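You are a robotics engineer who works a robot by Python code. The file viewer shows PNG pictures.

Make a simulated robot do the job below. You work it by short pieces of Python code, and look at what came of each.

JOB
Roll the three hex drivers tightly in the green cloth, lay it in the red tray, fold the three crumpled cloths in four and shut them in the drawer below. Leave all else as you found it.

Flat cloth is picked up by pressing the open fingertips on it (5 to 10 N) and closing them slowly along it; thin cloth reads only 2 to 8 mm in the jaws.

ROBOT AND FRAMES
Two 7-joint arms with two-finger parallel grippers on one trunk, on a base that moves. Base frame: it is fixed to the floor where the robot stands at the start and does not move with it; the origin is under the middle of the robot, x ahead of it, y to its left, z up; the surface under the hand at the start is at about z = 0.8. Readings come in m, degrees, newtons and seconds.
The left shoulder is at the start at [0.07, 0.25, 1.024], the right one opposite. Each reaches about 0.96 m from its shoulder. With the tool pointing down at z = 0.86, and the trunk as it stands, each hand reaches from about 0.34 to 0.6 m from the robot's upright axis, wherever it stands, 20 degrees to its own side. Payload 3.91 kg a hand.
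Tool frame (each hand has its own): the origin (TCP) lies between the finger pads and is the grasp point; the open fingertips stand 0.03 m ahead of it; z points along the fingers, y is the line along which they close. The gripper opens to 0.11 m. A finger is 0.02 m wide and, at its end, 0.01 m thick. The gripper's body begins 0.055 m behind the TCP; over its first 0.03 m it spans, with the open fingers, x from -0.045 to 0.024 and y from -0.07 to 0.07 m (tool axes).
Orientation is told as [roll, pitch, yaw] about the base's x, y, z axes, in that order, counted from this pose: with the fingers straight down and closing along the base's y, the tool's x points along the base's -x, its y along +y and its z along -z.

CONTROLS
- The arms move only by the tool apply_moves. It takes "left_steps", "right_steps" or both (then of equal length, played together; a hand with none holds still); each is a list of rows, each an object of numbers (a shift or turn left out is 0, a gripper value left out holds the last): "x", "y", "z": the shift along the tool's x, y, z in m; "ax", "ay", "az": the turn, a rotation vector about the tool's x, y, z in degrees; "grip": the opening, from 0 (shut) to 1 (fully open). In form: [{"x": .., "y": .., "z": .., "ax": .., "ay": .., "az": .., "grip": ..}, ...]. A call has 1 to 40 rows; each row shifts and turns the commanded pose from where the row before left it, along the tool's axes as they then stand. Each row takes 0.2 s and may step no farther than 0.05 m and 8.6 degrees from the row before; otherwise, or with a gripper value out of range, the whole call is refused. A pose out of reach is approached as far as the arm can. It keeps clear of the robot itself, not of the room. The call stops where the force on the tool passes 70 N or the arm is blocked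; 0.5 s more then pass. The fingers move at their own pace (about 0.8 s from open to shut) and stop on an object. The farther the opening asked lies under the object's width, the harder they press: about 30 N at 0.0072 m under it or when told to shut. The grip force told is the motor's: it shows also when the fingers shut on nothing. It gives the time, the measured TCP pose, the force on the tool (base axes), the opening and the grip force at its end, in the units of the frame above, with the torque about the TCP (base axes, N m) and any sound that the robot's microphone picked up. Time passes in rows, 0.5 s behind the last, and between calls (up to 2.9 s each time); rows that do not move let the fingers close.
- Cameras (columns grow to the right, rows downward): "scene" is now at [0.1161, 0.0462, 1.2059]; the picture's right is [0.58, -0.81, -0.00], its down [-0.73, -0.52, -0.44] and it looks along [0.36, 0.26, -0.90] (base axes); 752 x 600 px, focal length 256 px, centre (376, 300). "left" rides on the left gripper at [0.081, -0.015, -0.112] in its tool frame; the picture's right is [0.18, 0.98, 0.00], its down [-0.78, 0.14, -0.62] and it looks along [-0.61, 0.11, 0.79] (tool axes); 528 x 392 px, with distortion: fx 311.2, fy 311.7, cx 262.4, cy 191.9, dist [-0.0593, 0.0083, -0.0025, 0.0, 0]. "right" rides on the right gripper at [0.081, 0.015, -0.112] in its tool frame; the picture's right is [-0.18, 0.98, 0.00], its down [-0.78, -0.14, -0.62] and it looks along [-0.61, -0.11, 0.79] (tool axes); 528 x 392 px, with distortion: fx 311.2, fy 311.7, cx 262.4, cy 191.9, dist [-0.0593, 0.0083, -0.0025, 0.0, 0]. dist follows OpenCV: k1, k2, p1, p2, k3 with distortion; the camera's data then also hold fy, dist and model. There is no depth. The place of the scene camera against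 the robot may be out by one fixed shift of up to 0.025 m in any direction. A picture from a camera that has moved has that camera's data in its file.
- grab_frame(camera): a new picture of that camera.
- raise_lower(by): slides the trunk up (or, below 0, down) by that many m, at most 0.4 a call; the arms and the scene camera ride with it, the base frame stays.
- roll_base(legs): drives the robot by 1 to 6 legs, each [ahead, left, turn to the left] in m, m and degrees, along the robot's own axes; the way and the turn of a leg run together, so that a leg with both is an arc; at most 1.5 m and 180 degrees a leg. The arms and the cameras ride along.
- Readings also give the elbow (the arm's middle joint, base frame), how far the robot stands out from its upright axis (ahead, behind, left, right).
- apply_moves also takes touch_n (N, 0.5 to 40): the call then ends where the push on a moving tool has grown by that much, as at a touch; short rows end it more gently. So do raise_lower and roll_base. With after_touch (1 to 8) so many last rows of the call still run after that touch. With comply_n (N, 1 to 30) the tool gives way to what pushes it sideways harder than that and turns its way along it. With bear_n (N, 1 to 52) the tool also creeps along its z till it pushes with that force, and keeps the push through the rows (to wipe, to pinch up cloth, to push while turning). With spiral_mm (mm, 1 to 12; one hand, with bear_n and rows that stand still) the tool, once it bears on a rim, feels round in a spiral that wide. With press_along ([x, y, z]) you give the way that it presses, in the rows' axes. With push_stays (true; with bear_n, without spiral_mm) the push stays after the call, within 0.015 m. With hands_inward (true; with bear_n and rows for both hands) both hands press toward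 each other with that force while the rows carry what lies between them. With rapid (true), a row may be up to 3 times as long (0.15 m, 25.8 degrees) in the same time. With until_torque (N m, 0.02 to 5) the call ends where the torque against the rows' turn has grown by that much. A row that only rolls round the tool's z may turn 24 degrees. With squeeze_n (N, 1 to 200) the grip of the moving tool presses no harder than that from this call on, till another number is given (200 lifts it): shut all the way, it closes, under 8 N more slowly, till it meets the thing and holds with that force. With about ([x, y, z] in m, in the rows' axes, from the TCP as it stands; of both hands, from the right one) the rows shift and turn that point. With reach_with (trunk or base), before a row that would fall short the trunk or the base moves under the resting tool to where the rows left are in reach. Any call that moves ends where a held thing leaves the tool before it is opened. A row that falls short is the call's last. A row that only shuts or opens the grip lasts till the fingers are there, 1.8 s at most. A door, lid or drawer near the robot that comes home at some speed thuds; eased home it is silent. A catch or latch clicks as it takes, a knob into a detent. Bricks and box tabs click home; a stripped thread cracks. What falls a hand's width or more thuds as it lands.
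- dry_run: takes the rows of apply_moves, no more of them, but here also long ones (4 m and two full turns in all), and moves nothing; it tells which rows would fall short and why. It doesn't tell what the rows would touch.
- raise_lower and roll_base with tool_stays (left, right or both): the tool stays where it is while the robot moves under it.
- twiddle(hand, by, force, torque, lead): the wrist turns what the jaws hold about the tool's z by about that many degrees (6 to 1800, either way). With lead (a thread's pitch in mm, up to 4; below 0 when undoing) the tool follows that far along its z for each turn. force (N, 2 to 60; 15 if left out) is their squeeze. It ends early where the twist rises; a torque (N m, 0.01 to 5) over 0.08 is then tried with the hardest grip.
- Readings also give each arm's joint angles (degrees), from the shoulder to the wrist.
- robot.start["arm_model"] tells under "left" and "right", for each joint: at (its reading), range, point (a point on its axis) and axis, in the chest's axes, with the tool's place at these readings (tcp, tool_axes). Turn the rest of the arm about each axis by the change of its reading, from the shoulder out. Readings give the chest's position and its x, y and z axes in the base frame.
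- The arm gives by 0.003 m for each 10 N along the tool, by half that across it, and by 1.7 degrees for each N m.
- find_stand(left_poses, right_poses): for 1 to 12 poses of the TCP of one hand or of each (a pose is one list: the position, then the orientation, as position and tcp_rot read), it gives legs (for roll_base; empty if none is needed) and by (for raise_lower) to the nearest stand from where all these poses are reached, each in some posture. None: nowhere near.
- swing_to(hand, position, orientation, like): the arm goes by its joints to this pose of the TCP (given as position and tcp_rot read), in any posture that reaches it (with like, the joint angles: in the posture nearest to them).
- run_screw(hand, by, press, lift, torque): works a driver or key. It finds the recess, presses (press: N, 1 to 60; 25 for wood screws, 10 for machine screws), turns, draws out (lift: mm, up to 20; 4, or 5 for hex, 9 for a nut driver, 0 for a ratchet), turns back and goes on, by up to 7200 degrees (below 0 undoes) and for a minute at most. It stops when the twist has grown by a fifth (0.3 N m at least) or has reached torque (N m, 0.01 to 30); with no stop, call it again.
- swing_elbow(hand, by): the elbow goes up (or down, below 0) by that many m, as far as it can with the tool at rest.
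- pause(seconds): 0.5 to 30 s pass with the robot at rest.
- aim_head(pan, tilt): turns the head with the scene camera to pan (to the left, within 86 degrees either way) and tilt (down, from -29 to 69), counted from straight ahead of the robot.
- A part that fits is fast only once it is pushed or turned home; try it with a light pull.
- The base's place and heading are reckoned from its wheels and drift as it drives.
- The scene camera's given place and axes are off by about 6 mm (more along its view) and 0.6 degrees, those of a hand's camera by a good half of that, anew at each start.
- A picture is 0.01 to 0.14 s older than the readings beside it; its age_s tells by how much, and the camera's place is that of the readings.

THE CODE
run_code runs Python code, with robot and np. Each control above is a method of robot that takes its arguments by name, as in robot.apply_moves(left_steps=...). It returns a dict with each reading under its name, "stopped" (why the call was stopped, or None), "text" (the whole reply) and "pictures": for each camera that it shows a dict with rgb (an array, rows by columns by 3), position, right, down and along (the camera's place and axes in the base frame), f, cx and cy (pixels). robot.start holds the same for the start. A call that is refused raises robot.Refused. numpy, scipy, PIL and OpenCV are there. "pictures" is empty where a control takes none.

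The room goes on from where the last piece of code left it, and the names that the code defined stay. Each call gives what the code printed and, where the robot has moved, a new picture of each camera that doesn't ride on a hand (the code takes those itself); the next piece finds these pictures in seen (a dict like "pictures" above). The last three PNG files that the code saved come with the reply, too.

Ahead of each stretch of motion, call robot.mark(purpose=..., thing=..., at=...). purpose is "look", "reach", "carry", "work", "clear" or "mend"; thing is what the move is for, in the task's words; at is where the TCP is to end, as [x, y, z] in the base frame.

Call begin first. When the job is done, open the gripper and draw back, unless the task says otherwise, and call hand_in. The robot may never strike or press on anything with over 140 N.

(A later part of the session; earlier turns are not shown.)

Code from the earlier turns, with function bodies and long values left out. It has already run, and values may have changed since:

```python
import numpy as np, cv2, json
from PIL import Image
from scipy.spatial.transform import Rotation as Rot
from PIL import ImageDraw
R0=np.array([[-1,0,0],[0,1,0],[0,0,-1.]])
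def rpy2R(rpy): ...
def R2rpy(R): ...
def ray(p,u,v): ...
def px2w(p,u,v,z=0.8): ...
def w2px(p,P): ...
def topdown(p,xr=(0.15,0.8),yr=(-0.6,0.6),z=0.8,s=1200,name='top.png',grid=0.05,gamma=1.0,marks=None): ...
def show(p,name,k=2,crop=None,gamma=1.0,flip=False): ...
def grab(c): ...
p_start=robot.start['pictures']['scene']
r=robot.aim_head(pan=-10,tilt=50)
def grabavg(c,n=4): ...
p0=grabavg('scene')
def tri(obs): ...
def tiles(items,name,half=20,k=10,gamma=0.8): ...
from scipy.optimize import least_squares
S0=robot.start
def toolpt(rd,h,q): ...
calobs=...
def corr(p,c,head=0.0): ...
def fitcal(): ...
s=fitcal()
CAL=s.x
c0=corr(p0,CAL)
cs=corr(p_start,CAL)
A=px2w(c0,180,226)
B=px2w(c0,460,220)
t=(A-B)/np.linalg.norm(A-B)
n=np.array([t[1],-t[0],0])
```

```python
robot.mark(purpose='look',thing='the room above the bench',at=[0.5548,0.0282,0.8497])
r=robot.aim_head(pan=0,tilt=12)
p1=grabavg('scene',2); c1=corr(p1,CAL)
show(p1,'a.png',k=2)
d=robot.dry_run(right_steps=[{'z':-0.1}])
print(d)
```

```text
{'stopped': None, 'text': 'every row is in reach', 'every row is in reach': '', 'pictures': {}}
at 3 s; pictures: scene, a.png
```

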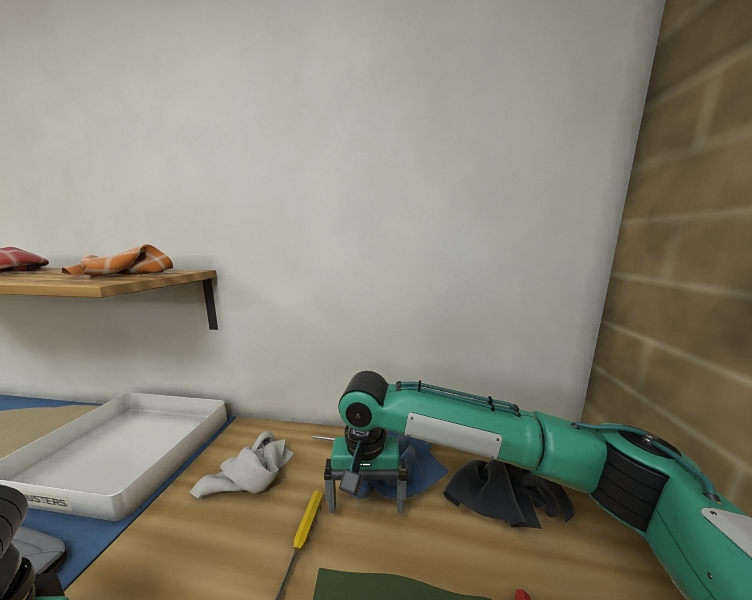

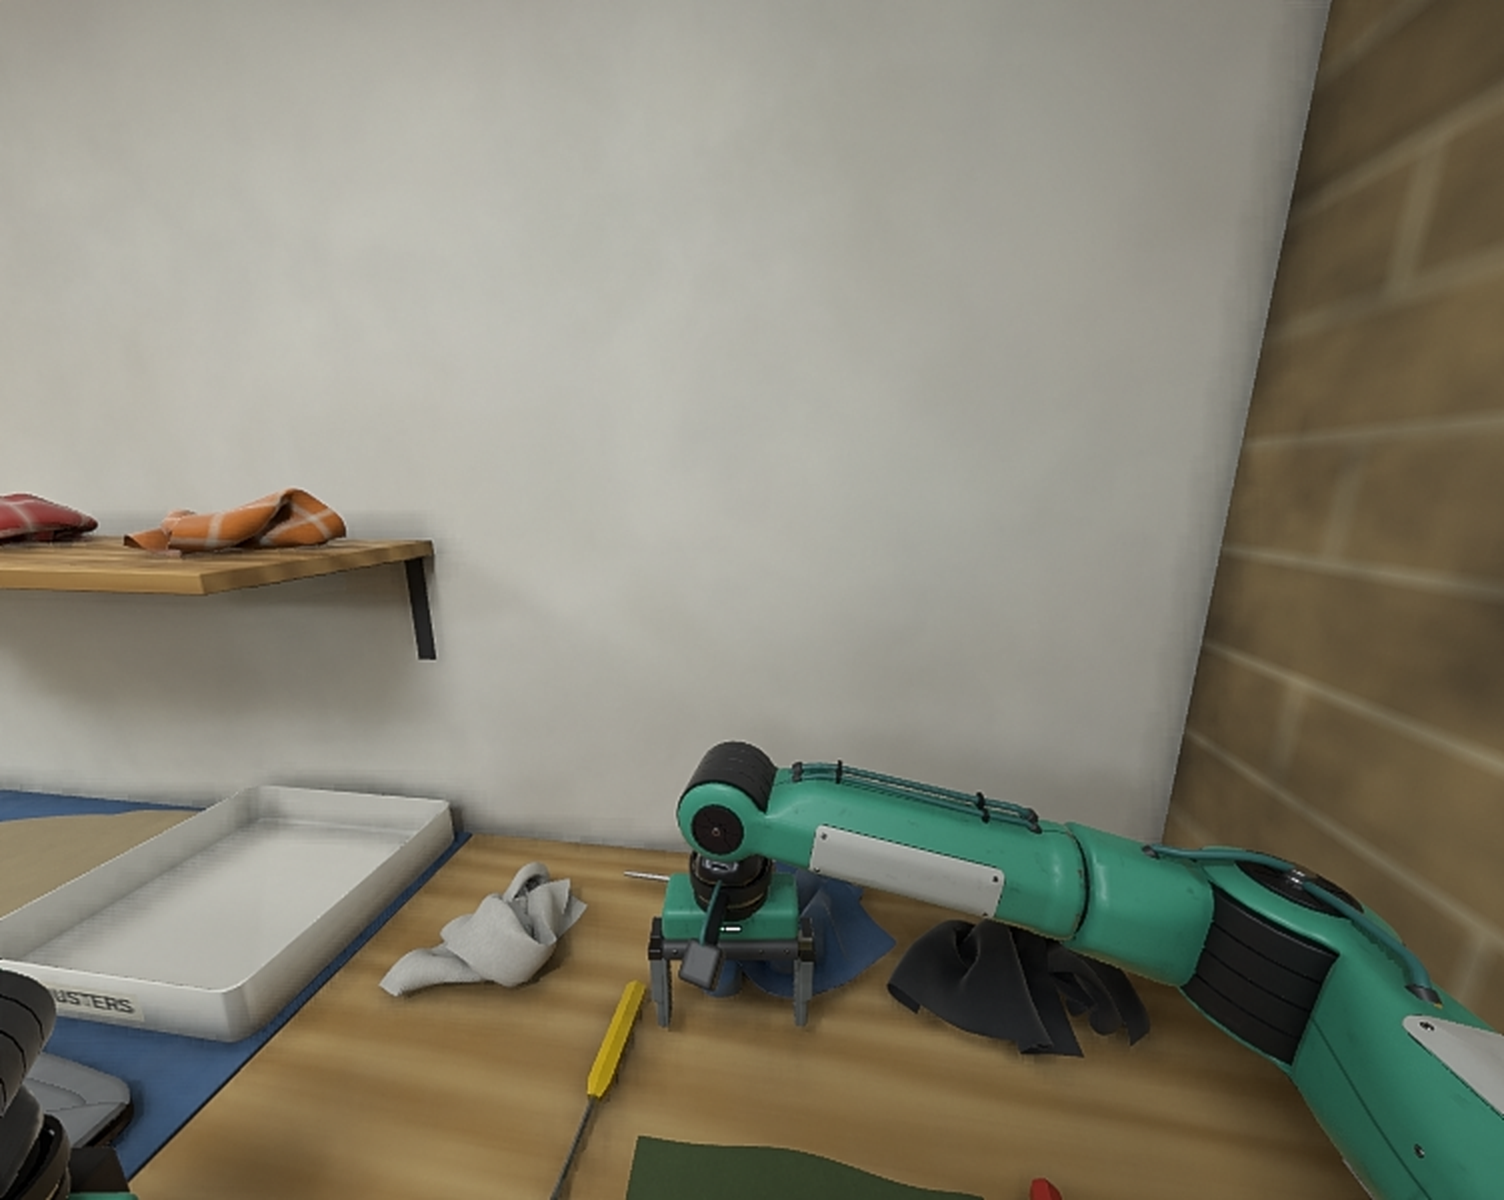

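```python
AM=robot.start['arm_model']
def fk(h,q):
    m=AM[h]; R=np.eye(3); t=np.zeros(3); pts=[]; axs=[]
    for i in range(7):
        p=np.array(m['point'][i]); a=np.array(m['axis'][i]); a=a/np.linalg.norm(a)
        pts.append(R@p+t); axs.append(R@a)
        th=np.radians(q[i]-m['at'][i]); K=np.array([[0,-a[2],a[1]],[a[2],0,-a[0]],[-a[1],a[0],0]])
        Ri=np.eye(3)+np.sin(th)*K+(1-np.cos(th))*K@K
        t=R@(p-Ri@p)+t; R=R@Ri
    return R@np.array(m['tcp'])+t, R@np.array(m['tool_axes']).T, np.array(pts), np.array(axs)
def ik(h,P,Rt,q0,it=60,w=None):
    q=np.array(q0,float); rg=np.array(AM[h]['range'])
    for k in range(it):
        p,R,pts,ax=fk(h,q)
        e=np.concatenate([P-p,0.3*Rot.from_matrix(Rt@R.T).as_rotvec()])
        if np.linalg.norm(e)<2e-4: break
        J=np.concatenate([np.cross(ax,p-pts).T,0.3*ax.T])
        free=np.ones(7)
        for _ in range(3):
            Jf=J*free
            dq=np.degrees(Jf.T@np.linalg.solve(Jf@Jf.T+1e-4*np.eye(6),e))
            bad=((q<=rg[:,0]+1)&(dq<0))|((q>=rg[:,1]-1)&(dq>0))
            if not bad.any(): break
            free[bad]=0
        dq*=min(1,15/max(1e-9,abs(dq).max()))
        q=np.clip(q+dq,rg[:,0]+1,rg[:,1]-1)
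    return q,np.linalg.norm(e)
TH=-8.2
RB=Rot.from_euler('z',TH,degrees=True).as_matrix()   # bench axes in base frame
OB=np.zeros(3)
def b2w(p): return np.asarray(p,float)@RB.T+OB
def w2b(p): return (np.asarray(p,float)-OB)@RB
def Rb(yaw=0,pitch=0,roll=0):
    # tool orientation in bench axes: yaw about z first, then roll about u, pitch about v (pitch<0: fingers point ahead)
    return Rot.from_euler('y',pitch,degrees=True).as_matrix()@Rot.from_euler('x',roll,degrees=True).as_matrix()@Rot.from_euler('z',yaw,degrees=True).as_matrix()@R0
rng=np.random.default_rng(0)
def postures(h,P,R,chest,n=40):
    out=[]; rg=np.array(AM[h]['range'])
    for k in range(n):
        q0=np.array([rng.uniform(-20,90),rng.uniform(-10,70),rng.uniform(-100,40),rng.uniform(30,130),rng.uniform(-150,150),rng.uniform(-110,110),rng.uniform(-160,160)])
        q,e=ik(h,np.array(P)-chest,R,q0)
        if e<1e-3: out.append((q,fk(h,q)[2][3]+chest))
    return out
chest=np.array([-0.08,0.11,1.323])
for h,v,yaw in [('right',-0.02,90),('left',0.11,-90)]:
    for pit in (-45,0,45):
        R=Rb(yaw,pit); P=np.array([0.38,v,0.81])-0.03*R[:,2]
        o=postures(h,P,R,chest,30); o.sort(key=lambda a:a[1][1])
        print(h,pit,len(o))
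        for q,el in o[::max(1,len(o)//5)]: print('   ',q.round(),el.round(2))
```

```text
right -45 17
    [ 33.  39. -89. 115. -12. -77.   2.] [ 0.16 -0.38  1.05]
    [  52.   36. -112.  115.   -6.  -79.   19.] [ 0.25 -0.36  1.11]
    [ -5.  23. -42. 115. -21. -65. -37.] [-0.03 -0.29  0.95]
    [-17.   6. -25. 115. 158.  57. 120.] [-0.11 -0.18  0.94]
    [-19.   1. -20. 115. -22. -55. -67.] [-0.12 -0.14  0.94]
    [-24. -20.  -5. 115. -17. -47. -96.] [-0.15  0.    0.97]
right 0 25
    [ 50.  35. -86. 104.  53. -80. -19.] [ 0.25 -0.36  1.11]
    [ 25.  27. -53. 104.  36. -97. -36.] [ 0.15 -0.31  1.  ]
    [  16.   19.  -39.  104. -155.  104.  133.] [ 0.11 -0.26  0.96]
    [  13.   15.  -34.  104. -160.  106.  127.] [ 0.09 -0.23  0.95]
    [  2. -22.   0. 104. 158. 105.  85.] [0.02 0.01 0.95]
right 45 15
    [ 57.  21. -90.  66.  98. -98. -44.] [ 0.31 -0.27  1.12]
    [ 51.  21. -79.  66. -90. 104. 136.] [ 0.29 -0.27  1.09]
    [  44.   19.  -65.   66.   78. -112.  -45.] [ 0.26 -0.25  1.05]
    [  42.   18.  -61.   66.   75. -114.  -45.] [ 0.25 -0.25  1.04]
    [  78.   14. -132.   66.  133.  -78.  -54.] [ 0.37 -0.22  1.23]
left -45 23
    [-22. -22. -22. 106. -40. -48. -72.] [-0.13  0.2   0.98]
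    [-21. -19. -24. 106. 140.  50. 112.] [-0.13  0.22  0.96]
    [-19. -16. -26. 106. 140.  52. 115.] [-0.12  0.24  0.96]
    [  75.    1. -138.  106. -161.   82. -131.] [0.37 0.35 1.21]
    [  2.  10. -54. 106. -30. -73. -32.] [0.01 0.41 0.93]
    [ 22.  19. -77. 106. -18. -83. -10.] [0.14 0.47 0.97]
left 0 20
    [   3.  -22.  -17.   95.  -20. -104.  -76.] [0.03 0.2  0.96]
    [   5.  -18.  -20.   95.  -15. -106.  -71.] [0.04 0.23 0.95]
    [  94.   -5. -146.   95.   91.  -33.    7.] [0.38 0.32 1.34]
    [  20.    5.  -46.   95. -162.  105.  138.] [0.13 0.38 0.95]
    [ 35.  15. -67.  95.  38. -96. -24.] [0.22 0.44 1.01]
left 45 17
    [  80.   -7. -146.   55.  -24.   75.  123.] [0.37 0.3  1.24]
    [  42.    1.  -58.   55. -112.  114.  138.] [0.26 0.35 1.04]
    [  43.    2.  -60.   55.   70. -113.  -41.] [0.27 0.36 1.04]
    [  45.    3.  -65.   55. -105.  111.  139.] [0.28 0.36 1.05]
    [  49.    5.  -74.   55.   84. -106.  -40.] [0.29 0.37 1.07]
    [ 59.   6. -96.  55. -76.  95. 139.] [0.33 0.38 1.12]
at 3 s; pictures: none, as the robot has not moved
```

```python
def brief(r):
    s=f"t={r['clock']} stop={r['stopped']} base={r['robot x, y, heading']} chest z={r['chest position'][2]}\n"
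    for h in ('left','right'):
        if h+'_position' not in r: continue
        R=RB.T@rpy2R(r[h+'_tcp_rot'])
        s+=f" {h}: P{w2b(r[h+'_position']).round(4)} tip{(w2b(r[h+'_position'])+0.03*R[:,2]).round(4)} rpy{R2rpy(R).round(1)} F{(np.array(r[h+'_contact_force'])@RB).round(1)} op={r[h+'_opening']} gf={r[h+'_grasp_force']} el{w2b(r[h+'_elbow']).round(2)} q{np.round(r[h+'_joint angles']).astype(int)}\n"
    known=('clock','left_','right_','trunk travel','robot x','stands out','chest ','head pan')
    for l in r['text'].split('\n'):
        if not l.startswith(known): s+='  | '+l+'\n'
    print(s,end='')
robot.mark(purpose='reach',thing='hex drivers',at=[0.52,0.11,1.15])
r=robot.raise_lower(by=0.3); brief(r)
r=robot.roll_base(legs=[[-0.04,0.155,-8.1]]); brief(r)
r=robot.aim_head(pan=-5,tilt=58); brief(r)
def scene(n=3):
    p=grabavg('scene',n); return corr(p,CAL,r['robot x, y, heading'][2])
def tob(p):
    q=dict(p); q['position']=w2b(p['position'])
    for k in ('right','down','along'): q[k]=np.array(p[k])@RB
    return q
s1=tob(scene())
show(s1,'a.png')
topdown(s1,xr=(0.05,0.85),yr=(-0.45,0.65),s=1300)
hr=tob(grabavg('right',3)); show(hr,'b.png',flip=True)
```

```text
t=7.1 stop=None base=[-0.003, 0.0008, -0.1] chest z=1.3239
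 left: P[0.2916 0.4051 1.1515] tip[0.2915 0.405  1.1215] rpy[-0.3  0.3  7.8] F[ 0.1 -0.2  0. ] op=0.1101 gf=0.1 el[0.04 0.64 1.21] q[  18   72   -7  141   89 -111   55]
 right: P[0.5458 0.1079 1.1491] tip[0.5456 0.1078 1.1191] rpy[-0.3  0.4  8.7] F[0.6 0.3 0. ] op=0.1101 gf=0.2 el[ 0.5  -0.26  1.29] q[ 85  14 -81  94  86 -98  78]
t=9.0 stop=None base=[-0.0267, 0.1546, -8.6] chest z=1.3238
 left: P[0.2937 0.5109 1.1523] tip[0.2936 0.5108 1.1223] rpy[-0.3  0.3 -0.4] F[-0.   0.1  0. ] op=0.1101 gf=0.1 el[0.08 0.78 1.21] q[  18   73   -6  141   89 -110   55]
 right: P[0.5028 0.1791 1.1494] tip[0.5026 0.1789 1.1194] rpy[-0.4  0.4  0.4] F[-0.3  0.5  0. ] op=0.1101 gf=0.1 el[ 0.41 -0.18  1.29] q[ 85  14 -81  94  86 -98  78]
t=10.5 stop=None base=[-0.0267, 0.1545, -8.6] chest z=1.3237
 left: P[0.2945 0.5088 1.153 ] tip[0.2944 0.5087 1.123 ] rpy[-0.2  0.3 -0.5] F[-0.1  0.1  0. ] op=0.1101 gf=0.1 el[0.08 0.78 1.21] q[  18   73   -6  141   89 -111   55]
 right: P[0.503  0.1772 1.1494] tip[0.5028 0.1771 1.1194] rpy[-0.3  0.4  0.4] F[ 0.3  0.2 -0.2] op=0.1101 gf=0.0 el[ 0.41 -0.18  1.29] q[ 85  14 -81  94  86 -98  78]
at 11 s; pictures: scene, a.png, top.png, b.png
```

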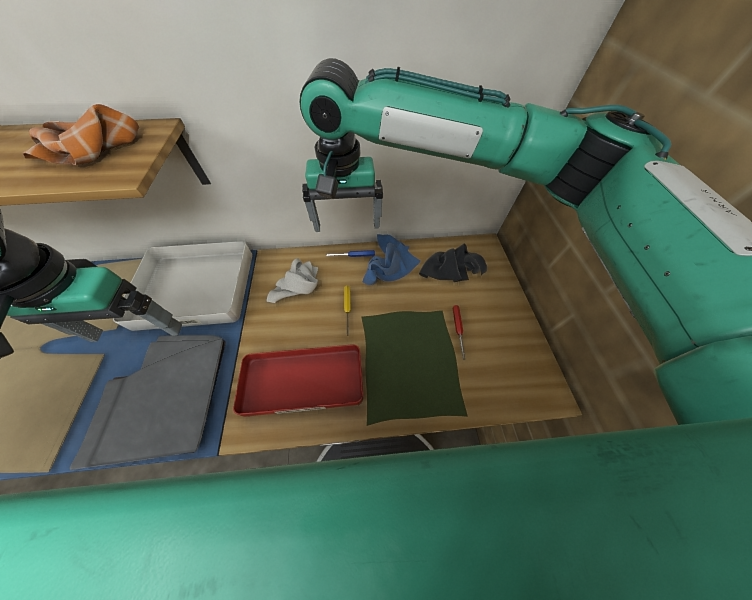

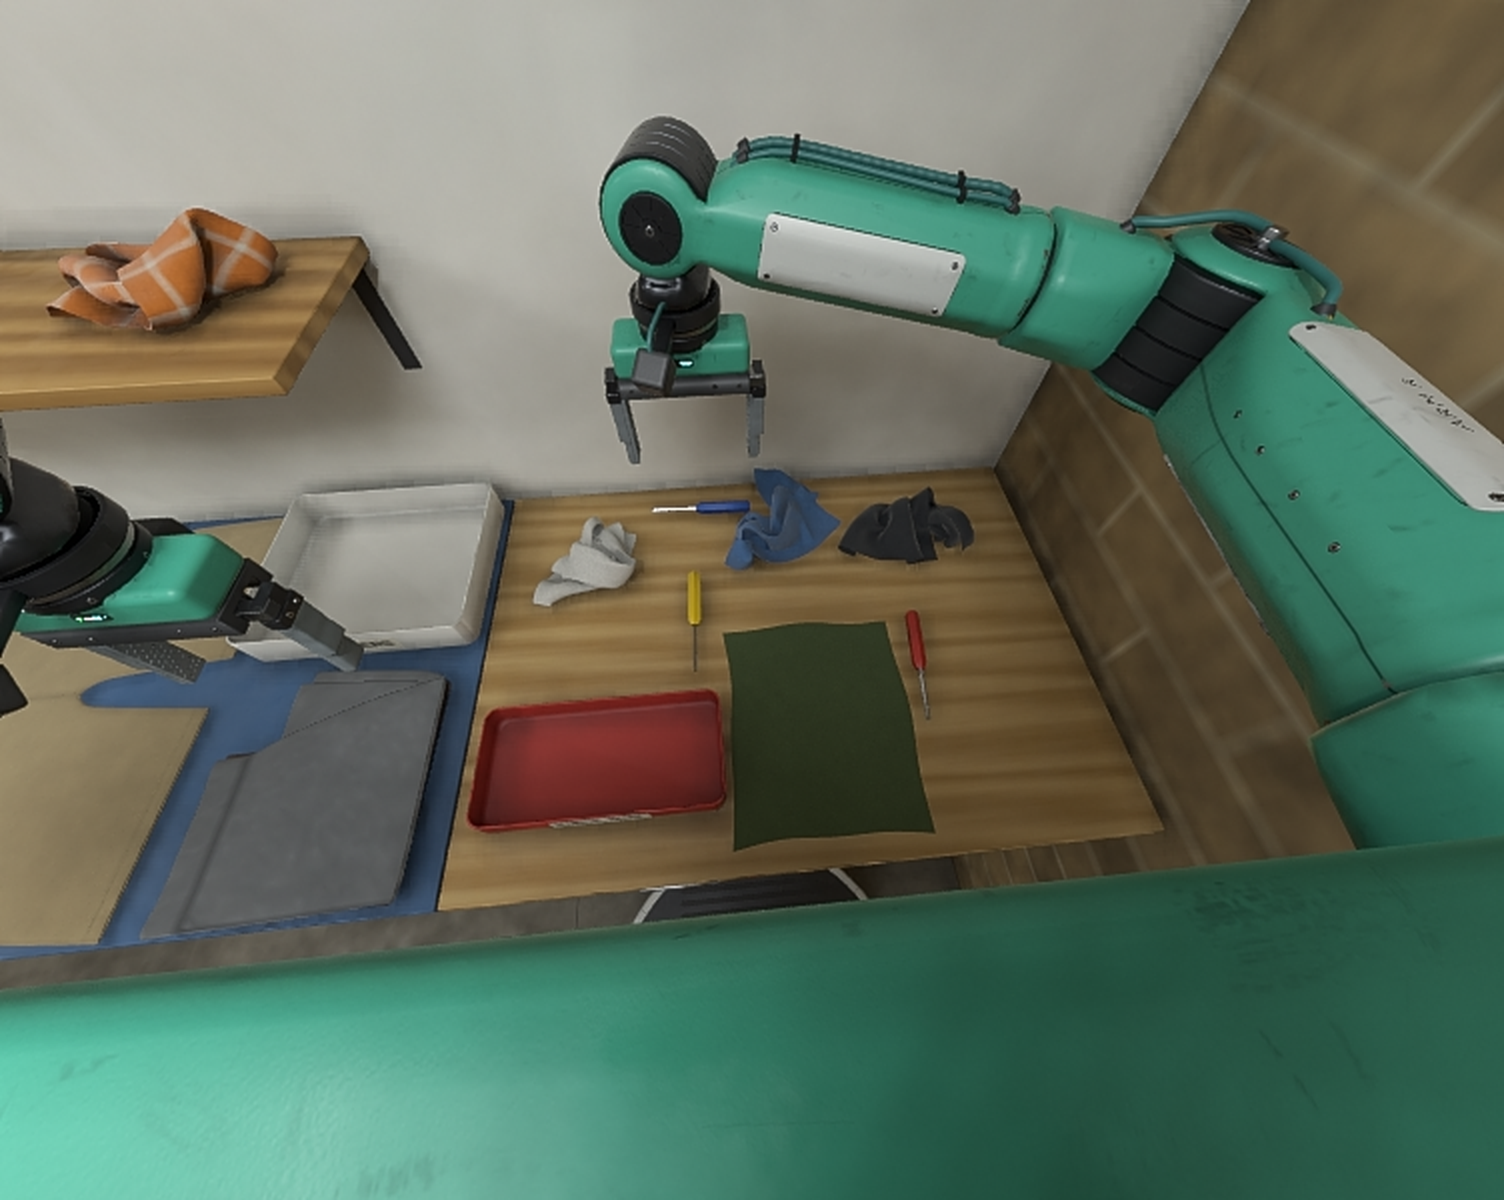

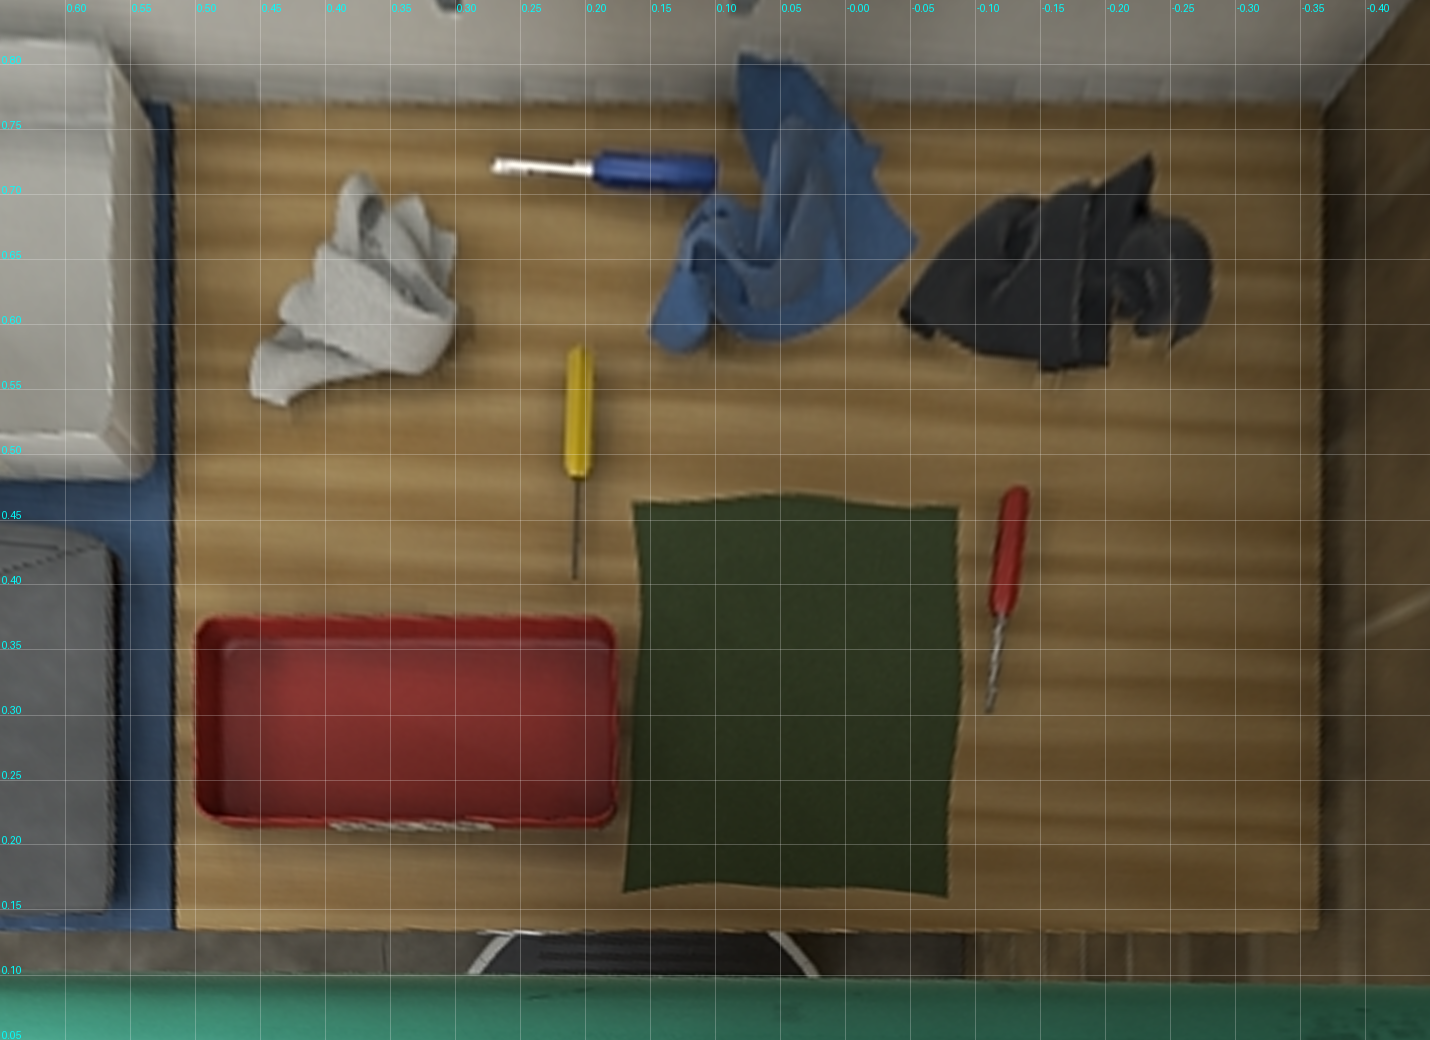

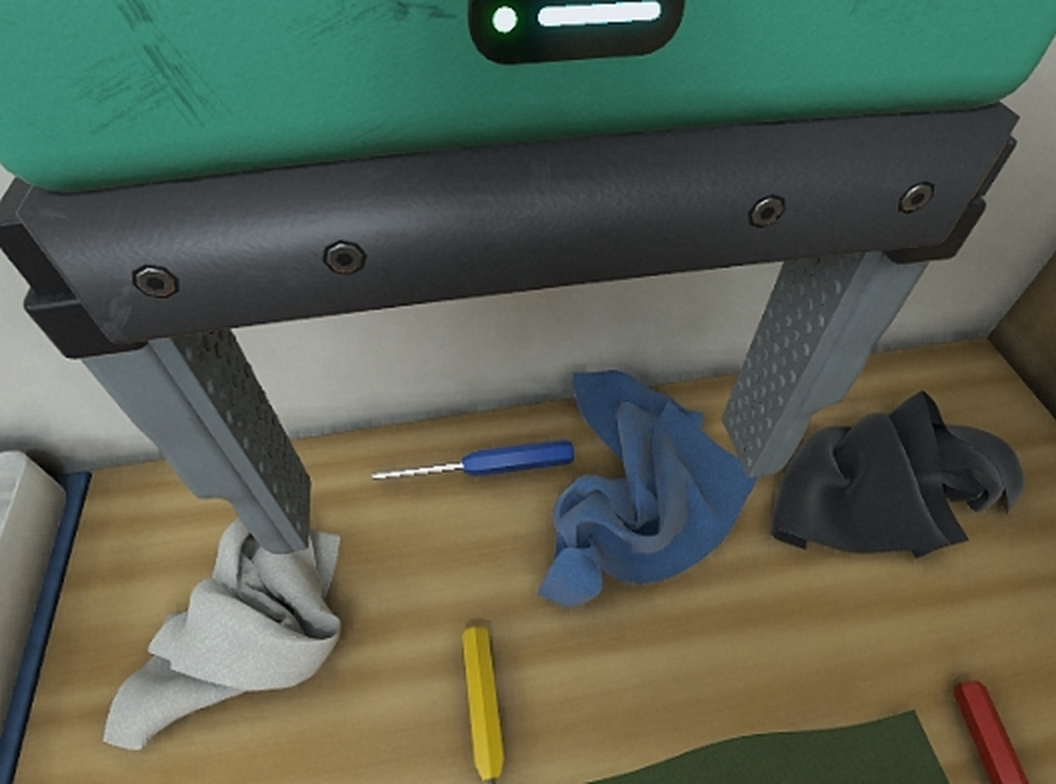

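```python
from scipy.interpolate import PchipInterpolator
ST={'r':r}
def upd(x):
    global r
    r=x; ST['r']=x; return x
def pose(h):
    x=ST['r']; return w2b(x[h+'_position']), RB.T@rpy2R(x[h+'_tcp_rot'])
def ypr(R):
    p,ro,y=Rot.from_matrix(R@R0.T).as_euler('YXZ',degrees=True); return np.array([y,p,ro])
def tip(h):
    P,R=pose(h); return P+0.03*R[:,2]
GR={'left':1.0,'right':1.0}
YAW={'left':0.,'right':0.}
def W(u,v,z,yaw=None,pitch=None,roll=None,g=None): return [u,v,z,yaw,pitch,roll,g]   # fingertip centre, bench axes; g = opening in m
def cur(h):
    P,R=pose(h); a=ypr(R); a[0]+=360*np.round((YAW[h]-a[0])/360)
    return np.array([*(P+0.03*R[:,2]),*a,GR[h]*0.11])
def fill(h,wps,start=None):
    K=[cur(h) if start is None else np.array(start,float)]
    for w in wps: K.append(np.array([K[-1][i] if w[i] is None else w[i] for i in range(7)],float))
    return np.array(K)
def k2pose(k):
    R=Rb(k[3],k[4],k[5]); return k[:3]-0.03*R[:,2],R
def torows(Ks):
    rows=[]; P,R=k2pose(Ks[0])
    for k in Ks[1:]:
        P2,R2=k2pose(k); d=R.T@(P2-P); a=np.degrees(Rot.from_matrix(R.T@R2).as_rotvec())
        rows.append(dict(x=float(d[0]),y=float(d[1]),z=float(d[2]),ax=float(a[0]),ay=float(a[1]),az=float(a[2]),grip=float(np.clip(k[6]/0.11,0,1))))
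        P,R=P2,R2
    return rows
def plan(L=None,R=None,v=0.04,w=7.5,gs=0.03,n=None,ease=True,hold=0,sync=False,starts={}):
    Ks={h:fill(h,x,starts.get(h)) for h,x in (('left',L),('right',R)) if x}
    def seg(K):
        o=[]
        for a,b in zip(K[:-1],K[1:]):
            Pa,Ra=k2pose(a); Pb,Rb_=k2pose(b)
            o.append(max(np.linalg.norm(Pb-Pa)/v,np.linalg.norm(b[3:6]-a[3:6])/w,abs(b[6]-a[6])/gs,0.05))
        return np.array(o)
    sg={h:seg(K) for h,K in Ks.items()}
    if sync and len(sg)==2: m=np.maximum(sg['left'],sg['right']); sg={h:m for h in sg}
    N=n or int(np.ceil(max(s.sum() for s in sg.values())+(1.5 if ease else 0)))
    while True:
        if ease and N>=4:
            wt=np.minimum(1,np.minimum(np.arange(1,N+1),np.arange(N,0,-1))/2.5)
        else: wt=np.ones(N)
        t=np.concatenate([[0],np.cumsum(wt)/wt.sum()])
        out={}; dense={}; ok=True
        for h,K in Ks.items():
            s=np.concatenate([[0],np.cumsum(sg[h])])/sg[h].sum()
            D=PchipInterpolator(s,K)(t)
            if hold: D=np.concatenate([D,np.repeat(D[-1:],hold,0)])
            rows=torows(D); out[h+'_steps']=rows; dense[h]=D
            for x in rows:
                if np.linalg.norm([x['x'],x['y'],x['z']])>0.0495 or np.linalg.norm([x['ax'],x['ay'],x['az']])>8.5: ok=False
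        if ok: return out,dense
        N+=1
def chestB():
    x=ST['r']; return w2b(x['chest position']), RB.T@np.array(x['chest axes']).T
def predict(dense,q0={}):
    C,A=chestB(); res={}
    for h,D in dense.items():
        q=np.array(q0.get(h,ST['r'][h+'_joint angles'])); els=[]; emax=0
        for k in D:
            P,R=k2pose(k); q,e=ik(h,A.T@(P-C),A.T@R,q); emax=max(emax,e); els.append(C+A@fk(h,q)[2][3])
        els=np.array(els); res[h]=q
        print(' model',h,'err',round(emax,4),'elbow v',els[:,1].min().round(2),els[:,1].max().round(2),'zmin',els[:,2].min().round(2),'end',els[-1].round(2),q.round())
    return res
def dry(L=None,R=None,**k):
    o,D=plan(L,R,**k); print(len(list(o.values())[0]),'rows:',robot.dry_run(**o)['text']); predict(D); return o,D
def run(o,D,quiet=False,**kw):
    x=upd(robot.apply_moves(**o,**kw))
    for h in D: GR[h]=o[h+'_steps'][-1]['grip']; YAW[h]=D[h][-1][3]
    if not quiet or x['stopped']: brief(x)
    return x
def go(L=None,R=None,kw={},quiet=False,force=False,**k):
    o,D=plan(L,R,**k)
    t=robot.dry_run(**o)['text']
    if not t.startswith('every row') and not force: raise Exception('DRY: '+t)
    return run(o,D,quiet,**kw)
def mark(p,thing,at): robot.mark(purpose=p,thing=thing,at=[float(a) for a in b2w(np.array(at[:3],float)+[0,0,0.03])])
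def hand(h,n=2): return tob(grabavg(h,n))
def sc(n=3): return tob(scene(n))
def swing(h,k,like):
    P,R=k2pose(np.array(k,float)); YAW[h]=k[3]
    x=upd(robot.swing_to(hand=h,position=[float(a) for a in b2w(P)],orientation=[float(a) for a in R2rpy(RB@R)],like=[float(a) for a in like])); brief(x); return x
def options(h,k,n=40):
    C,A=chestB(); P,R=k2pose(np.array(k,float)); o=postures(h,A.T@(P-C),A.T@R,np.zeros(3),n)
    o=[(q,C+A@e) for q,e in o if q[5]<0]; o.sort(key=lambda a:a[1][1])
    for q,e in o: print('   ',q.round(),e.round(2))
    return o
topdown(hr,xr=(0.42,0.8),yr=(-0.2,0.35),z=0.81,s=2600,name='a.png',grid=0.02)
topdown(s1,xr=(0.28,0.78),yr=(-0.2,0.35),z=0.81,s=2200,name='b.png',grid=0.02)
o=options('right',[0.42,-0.125,0.88,-7,0,0,0.06],24)
```

```text
[ 60.  56. -89. 113.  65. -75.  67.] [ 0.22 -0.42  1.2 ]
    [ 53.  56. -81. 113.  63. -78.  65.] [ 0.21 -0.42  1.18]
    [ 41.  54. -65. 113.  59. -85.  61.] [ 0.19 -0.41  1.14]
    [ 37.  52. -59. 113.  57. -88.  59.] [ 0.18 -0.41  1.12]
    [  20.   41.  -35.  113.   46. -102.   48.] [ 0.14 -0.36  1.04]
    [ 103.   41. -146.  113.   79.  -43.   79.] [ 0.32 -0.35  1.38]
    [  17.   38.  -31.  113.   43. -104.   46.] [ 0.13 -0.34  1.02]
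    [  17.   38.  -30.  113.   42. -105.   45.] [ 0.13 -0.34  1.02]
    [  12.   29.  -20.  113.   33. -111.   36.] [ 0.11 -0.29  0.98]
    [  11.   27.  -17.  113.   31. -113.   34.] [ 0.11 -0.27  0.97]
at 11 s; pictures: a.png, b.png
```

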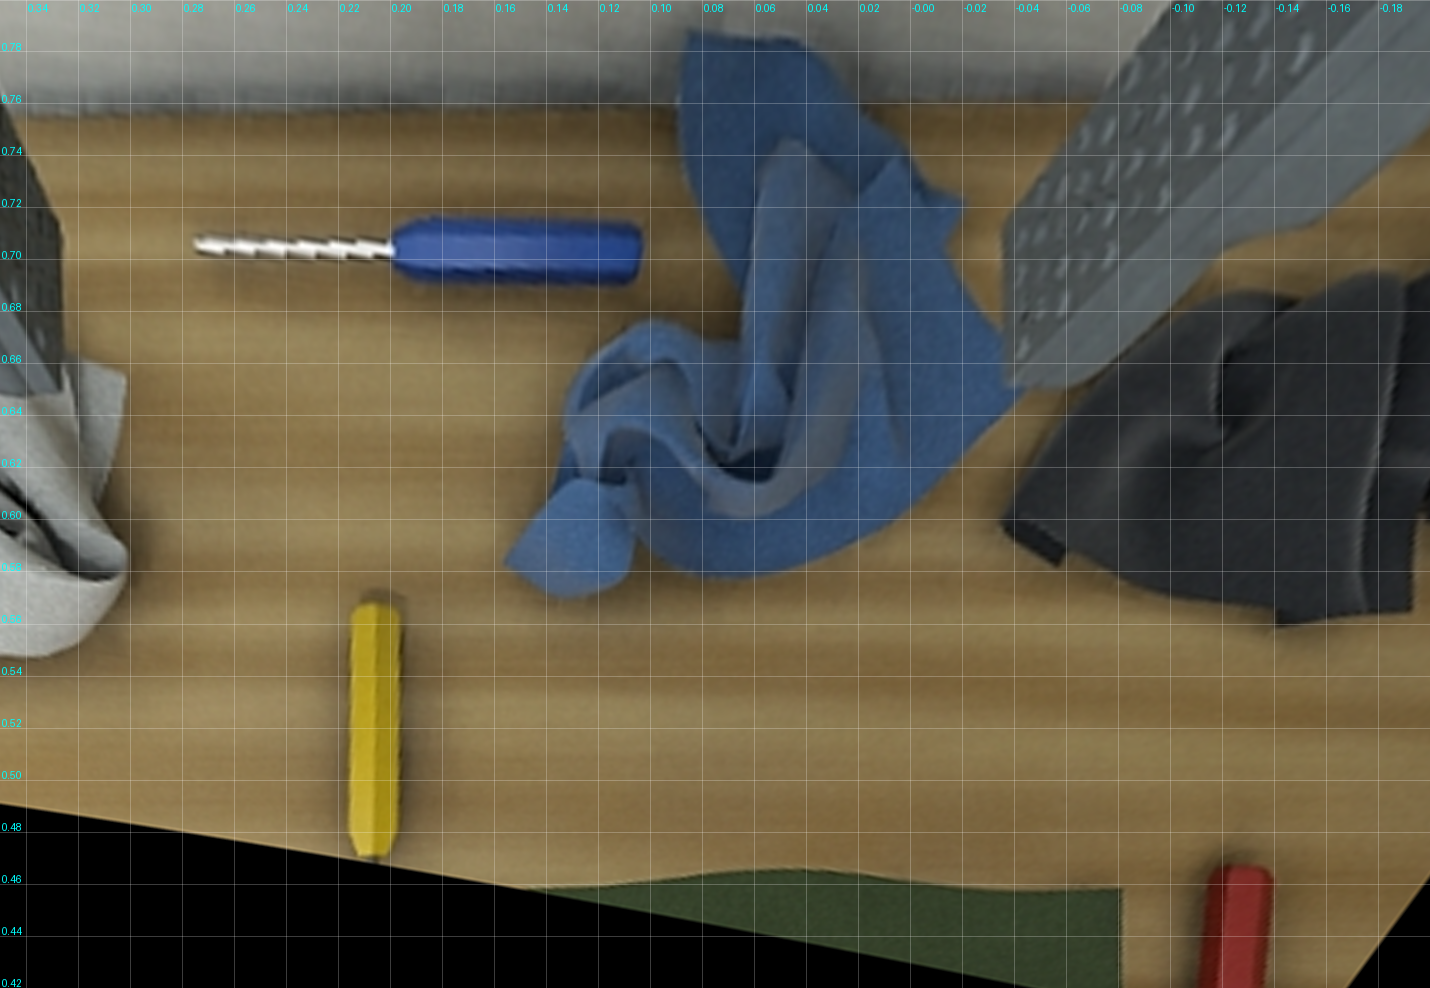

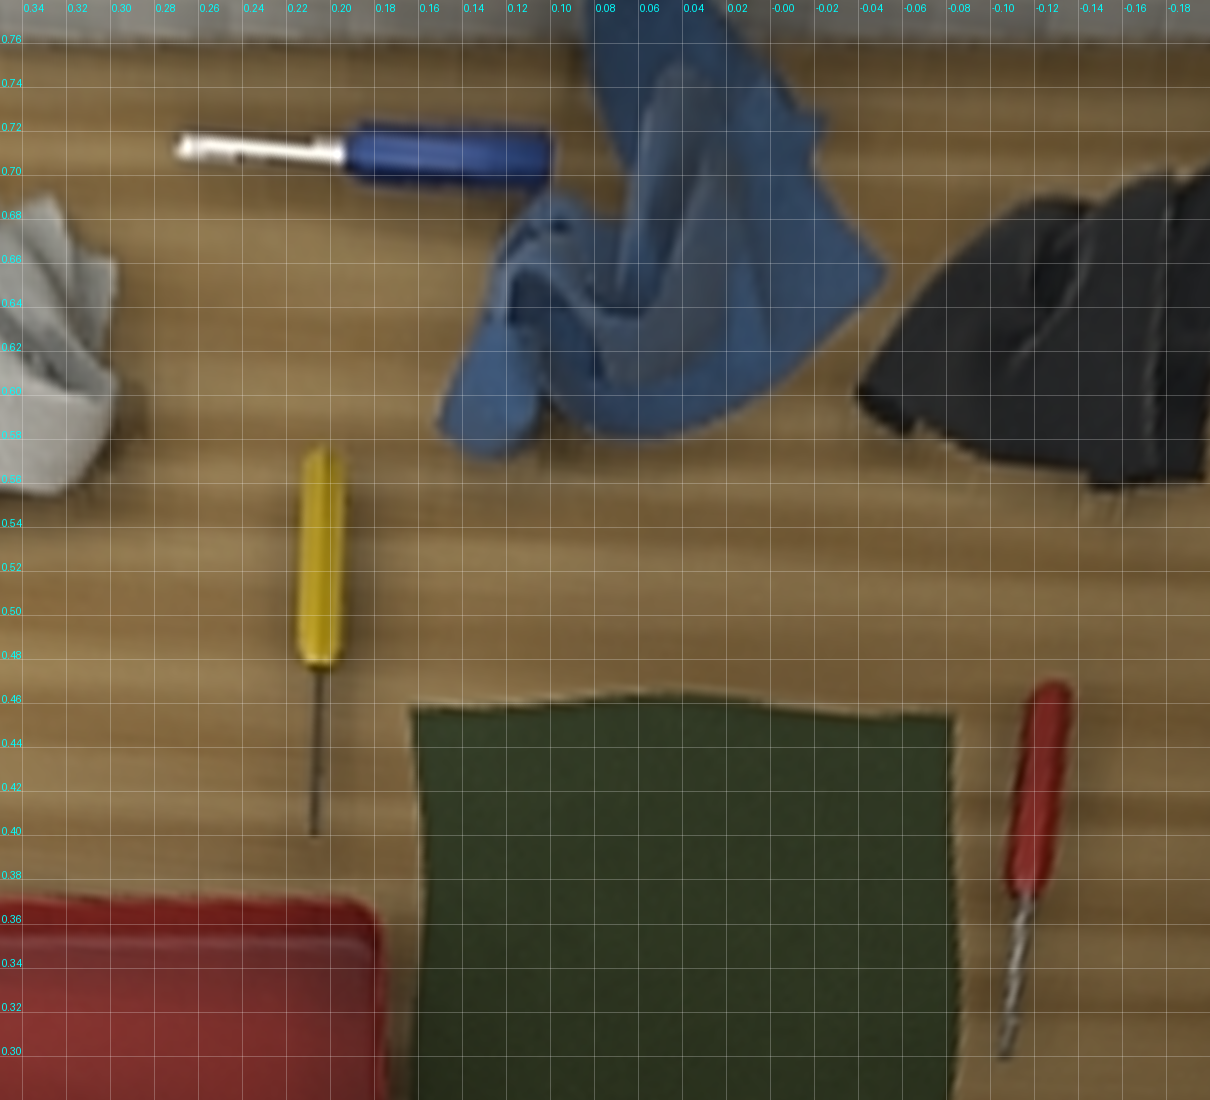

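```python
o=options('right',[0.41,-0.123,0.88,-7,-15,0,0.06],30)
q0=np.array(r['right_joint angles'])
def swingcheck(h,q1):
    C,A=chestB(); q0=np.array(ST['r'][h+'_joint angles'])
    for t in np.linspace(0,1,9):
        p,R,pts,_=fk(h,q0+(np.array(q1)-q0)*t); print(round(t,2),'tip',(C+A@(p+0.03*R[:,2])).round(2),'elbow',(C+A@pts[3]).round(2),'wrist',(C+A@pts[5]).round(2))
best=min(o,key=lambda a:abs(a[1][1]+0.17)+(a[1][2]>1.1)); print(best); swingcheck('right',best[0])
o,D=dry(L=[W(0.45,0.28,1.0,0,0,0,0.07),W(0.52,0.206,0.88,0,0,0,0.05)])
```

```text
[ 39.  59. -70. 122.  42. -75.  71.] [ 0.16 -0.43  1.16]
    [ 22.  53. -49. 122.  38. -83.  61.] [ 0.12 -0.41  1.1 ]
    [ 14.  49. -39. 122.  35. -87.  56.] [ 0.1  -0.39  1.06]
    [ 13.  48. -38. 122.  35. -87.  55.] [ 0.1  -0.39  1.06]
    [ 100.   46. -146.  122.   44.  -46.  105.] [ 0.3  -0.38  1.36]
    [  7.  41. -28. 122.  31. -92.  47.] [ 0.07 -0.35  1.02]
    [  1.  29. -17. 122.  23. -98.  35.] [ 0.05 -0.29  0.97]
    [  -2.   14.   -5.  122.   12. -104.   19.] [ 0.03 -0.19  0.93]
    [  -2.   14.   -5.  122.   12. -104.   19.] [ 0.03 -0.19  0.93]
    [  -2.    9.   -2.  122.    8. -104.   14.] [ 0.02 -0.16  0.93]
    [  -2.   -3.    6.  122.   -2. -105.   -0.] [ 0.03 -0.08  0.92]
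    [  -1.   -7.    8.  122.   -4. -105.   -4.] [ 0.03 -0.06  0.93]
    [   1.  -19.   17.  122.  -14. -103.  -18.] [0.05 0.03 0.95]
    [   2.  -22.   19.  122.  -16. -102.  -21.] [0.05 0.04 0.95]
    [   2.  -22.   19.  122.  -16. -102.  -21.] [0.05 0.04 0.95]
    [   2.  -22.   19.  122.  -16. -102.  -21.] [0.05 0.04 0.95]
(array([  -2.21499548,    9.12133298,   -2.13116874,  122.30270235,
          8.35946505, -104.43070849,   13.75212645]), array([ 0.02322095, -0.16287555,  0.92844852]))
0.0 tip [0.5  0.18 1.12] elbow [ 0.41 -0.18  1.29] wrist [0.5  0.18 1.34]
0.12 tip [0.49 0.2  1.1 ] elbow [ 0.4  -0.18  1.22] wrist [0.48 0.17 1.32]
0.25 tip [0.49 0.21 1.09] elbow [ 0.37 -0.17  1.15] wrist [0.47 0.15 1.3 ]
0.38 tip [0.49 0.2  1.07] elbow [ 0.34 -0.17  1.09] wrist [0.47 0.12 1.28]
0.5 tip [0.5  0.17 1.05] elbow [ 0.29 -0.17  1.04] wrist [0.46 0.08 1.25]
0.62 tip [0.51 0.12 1.02] elbow [ 0.23 -0.17  0.99] wrist [0.45 0.04 1.21]
0.75 tip [0.5  0.06 0.97] elbow [ 0.17 -0.17  0.96] wrist [ 0.43 -0.01  1.17]
0.88 tip [ 0.47 -0.03  0.93] elbow [ 0.1  -0.16  0.94] wrist [ 0.4  -0.07  1.13]
1.0 tip [ 0.41 -0.12  0.88] elbow [ 0.02 -0.16  0.93] wrist [ 0.35 -0.12  1.09]
14 rows: left hand would fall short: row 10, 11, 12, 13, 14 (row 10: the arm would meet the other arm; short by 0.019 m and 0.0 degrees; the last pose is in reach with the trunk moved by 0.05 m; with reach_with the robot looks for a place from which the rows are in reach)
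 model left err 0.0001 elbow v 0.51 0.78 zmin 1.08 end [0.31 0.51 1.08] [ 49.  19. -65.  88.  51. -96.  58.]
at 11 s; pictures: scene
```

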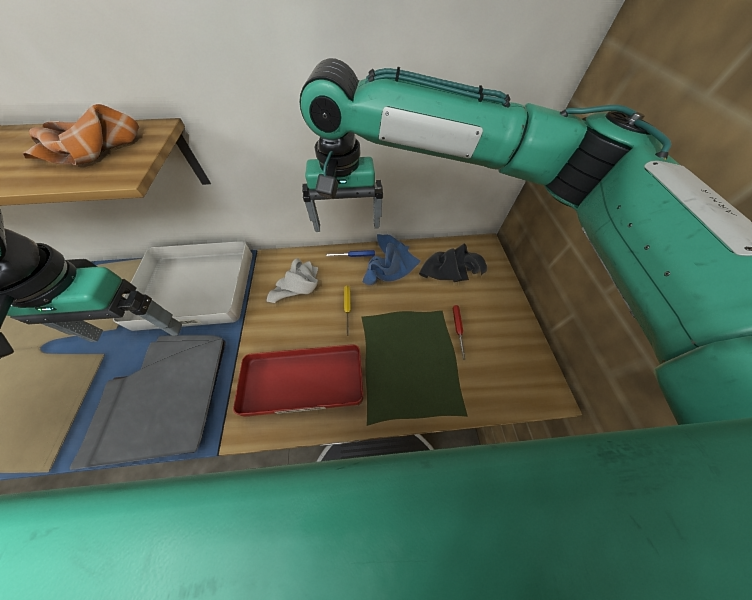

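```python
mark('reach','red hex driver',[0.41,-0.123,0.87])
swing('right',[0.41,-0.123,0.87,-7,-15,0,0.11],best[0])
mark('reach','yellow hex driver',[0.52,0.206,0.87])
o,D=dry(L=[W(0.45,0.28,1.0,0,0,0,0.07),W(0.525,0.206,0.87,0,0,0,0.05)],R=[W(0.41,-0.123,0.87,g=0.05)])
t=robot.dry_run(**o)['text']
if t.startswith('every'): run(o,D)
hl=hand('left'); hr=hand('right')
topdown(hl,xr=(0.38,0.6),yr=(0.12,0.29),z=0.81,s=4000,name='a.png',grid=0.01)
topdown(hr,xr=(0.28,0.5),yr=(-0.2,-0.04),z=0.81,s=4000,name='b.png',grid=0.01)
```

```text
t=15.3 stop=None base=[-0.0267, 0.1545, -8.6] chest z=1.3236
 left: P[0.2944 0.5089 1.153 ] tip[0.2943 0.5088 1.123 ] rpy[-0.2  0.2 -0.5] F[ 0.  -0.1  0.1] op=0.1101 gf=0.2 el[0.08 0.78 1.21] q[  18   72   -7  141   89 -111   54]
 right: P[ 0.4019 -0.1226  0.8994] tip[ 0.4097 -0.1226  0.8704] rpy[  2.  -15.   -7.2] F[ 0.3 -0.3 -0.5] op=0.1101 gf=0.0 el[ 0.02 -0.16  0.93] q[  -3    9   -2  122    8 -103   14]
14 rows: every row is in reach
 model left err 0.0001 elbow v 0.51 0.78 zmin 1.07 end [0.31 0.51 1.07] [ 48.  19. -65.  86.  50. -94.  57.]
 model right err 0.0002 elbow v -0.16 -0.16 zmin 0.93 end [ 0.02 -0.16  0.93] [  -3.    9.   -2.  121.    8. -103.   14.]
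t=19.4 stop=None base=[-0.0267, 0.1545, -8.6] chest z=1.3237
 left: P[0.5234 0.2063 0.9007] tip[0.5233 0.2063 0.8707] rpy[ 0.1  0.2 -0. ] F[-0.3 -0.3 -0.1] op=0.0489 gf=0.1 el[0.34 0.53 1.12] q[ 57  22 -78  87  60 -87  63]
 right: P[ 0.4023 -0.1232  0.8992] tip[ 0.41   -0.1232  0.8702] rpy[  1.9 -14.8  -7.3] F[0.5 0.1 0.2] op=0.0489 gf=0.1 el[ 0.02 -0.16  0.93] q[  -3    9   -2  122    8 -103   14]
  | left joints allow a turn about the tool's z of: [240.0, -150.0]
  | right joints allow a turn about the tool's z of: [50.0, -240.0]
at 19 s; pictures: scene, a.png, b.png
```

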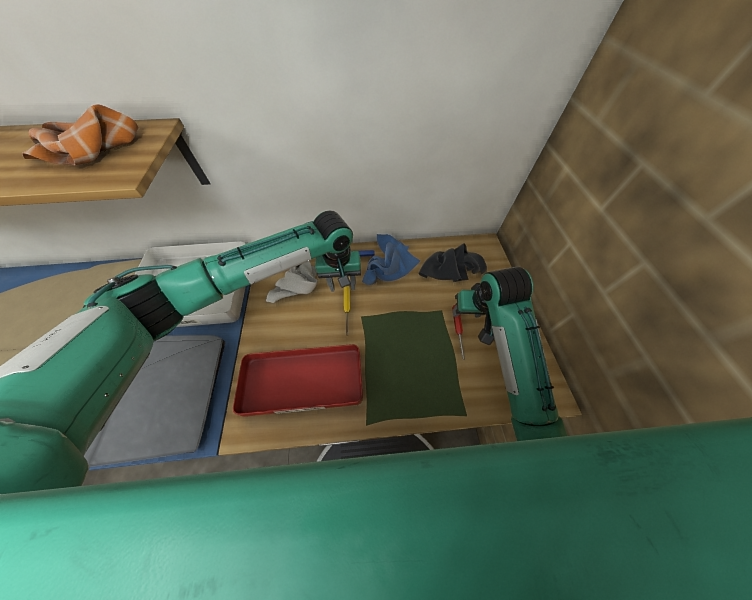

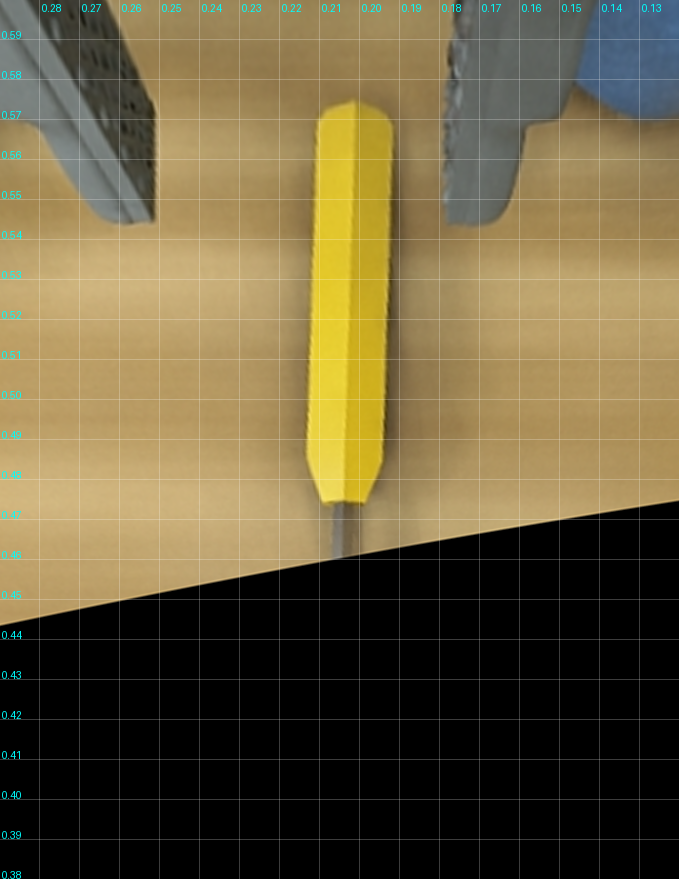

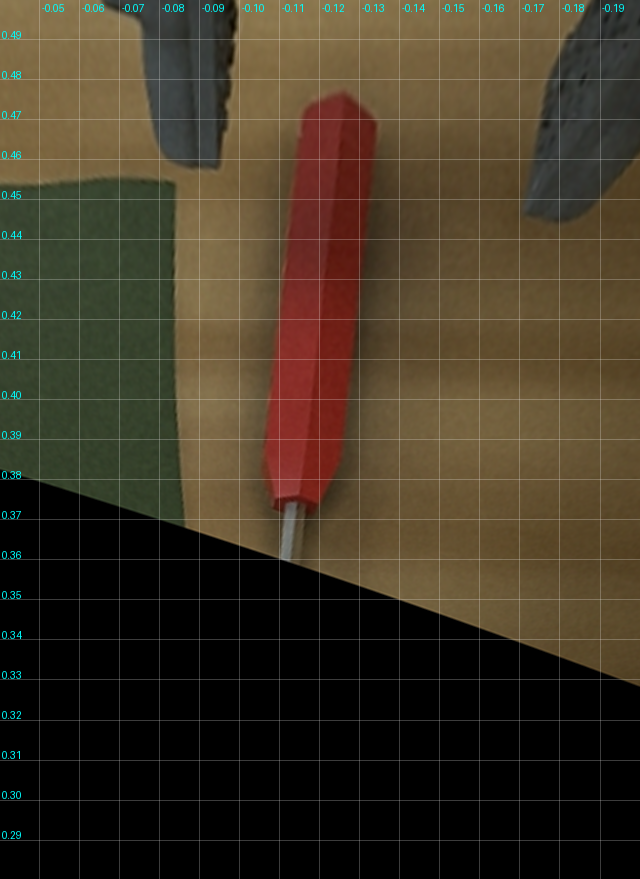

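```python
mark('reach','red and yellow hex drivers',[0.428,-0.12,0.802])
go(L=[W(0.529,0.202,0.812,-1.5,g=0.04)],R=[W(0.428,-0.120,0.814,g=0.04)],v=0.025,quiet=True)
go(L=[W(0.529,0.202,0.794)],R=[W(0.428,-0.120,0.796)],v=0.003,ease=False,kw=dict(touch_n=3))
```

```text
t=22.6 stop=stopped in row 6 (left hand): the force on the tool changed by as much as was asked; the commanded pose now lies on the row's line, as far along as the tool got base=[-0.0267, 0.1545, -8.6] chest z=1.3236
 left: P[0.5298 0.2023 0.8309] tip[0.5296 0.2024 0.8009] rpy[ 0.1  0.3 -1.3] F[-0.3 -0.1  0.3] op=0.039 gf=0.1 el[0.33 0.51 1.09] q[ 53  18 -80  78  56 -81  58]
 right: P[ 0.4204 -0.1201  0.8324] tip[ 0.4282 -0.1201  0.8034] rpy[  1.8 -14.9  -7.3] F[ 0.5 -0.1 -0.2] op=0.0387 gf=0.0 el[ 0.01 -0.16  0.93] q[ -4   9  -4 112   7 -92  14]
  | left joints allow a turn about the tool's z of: [240.0, -150.0]
  | right joints allow a turn about the tool's z of: [50.0, -280.0]
  | stopped in row 6 (left hand): the force on the tool changed by as much as was asked; the commanded pose now lies on the row's line, as far along as the tool got
at 23 s; pictures: scene
```

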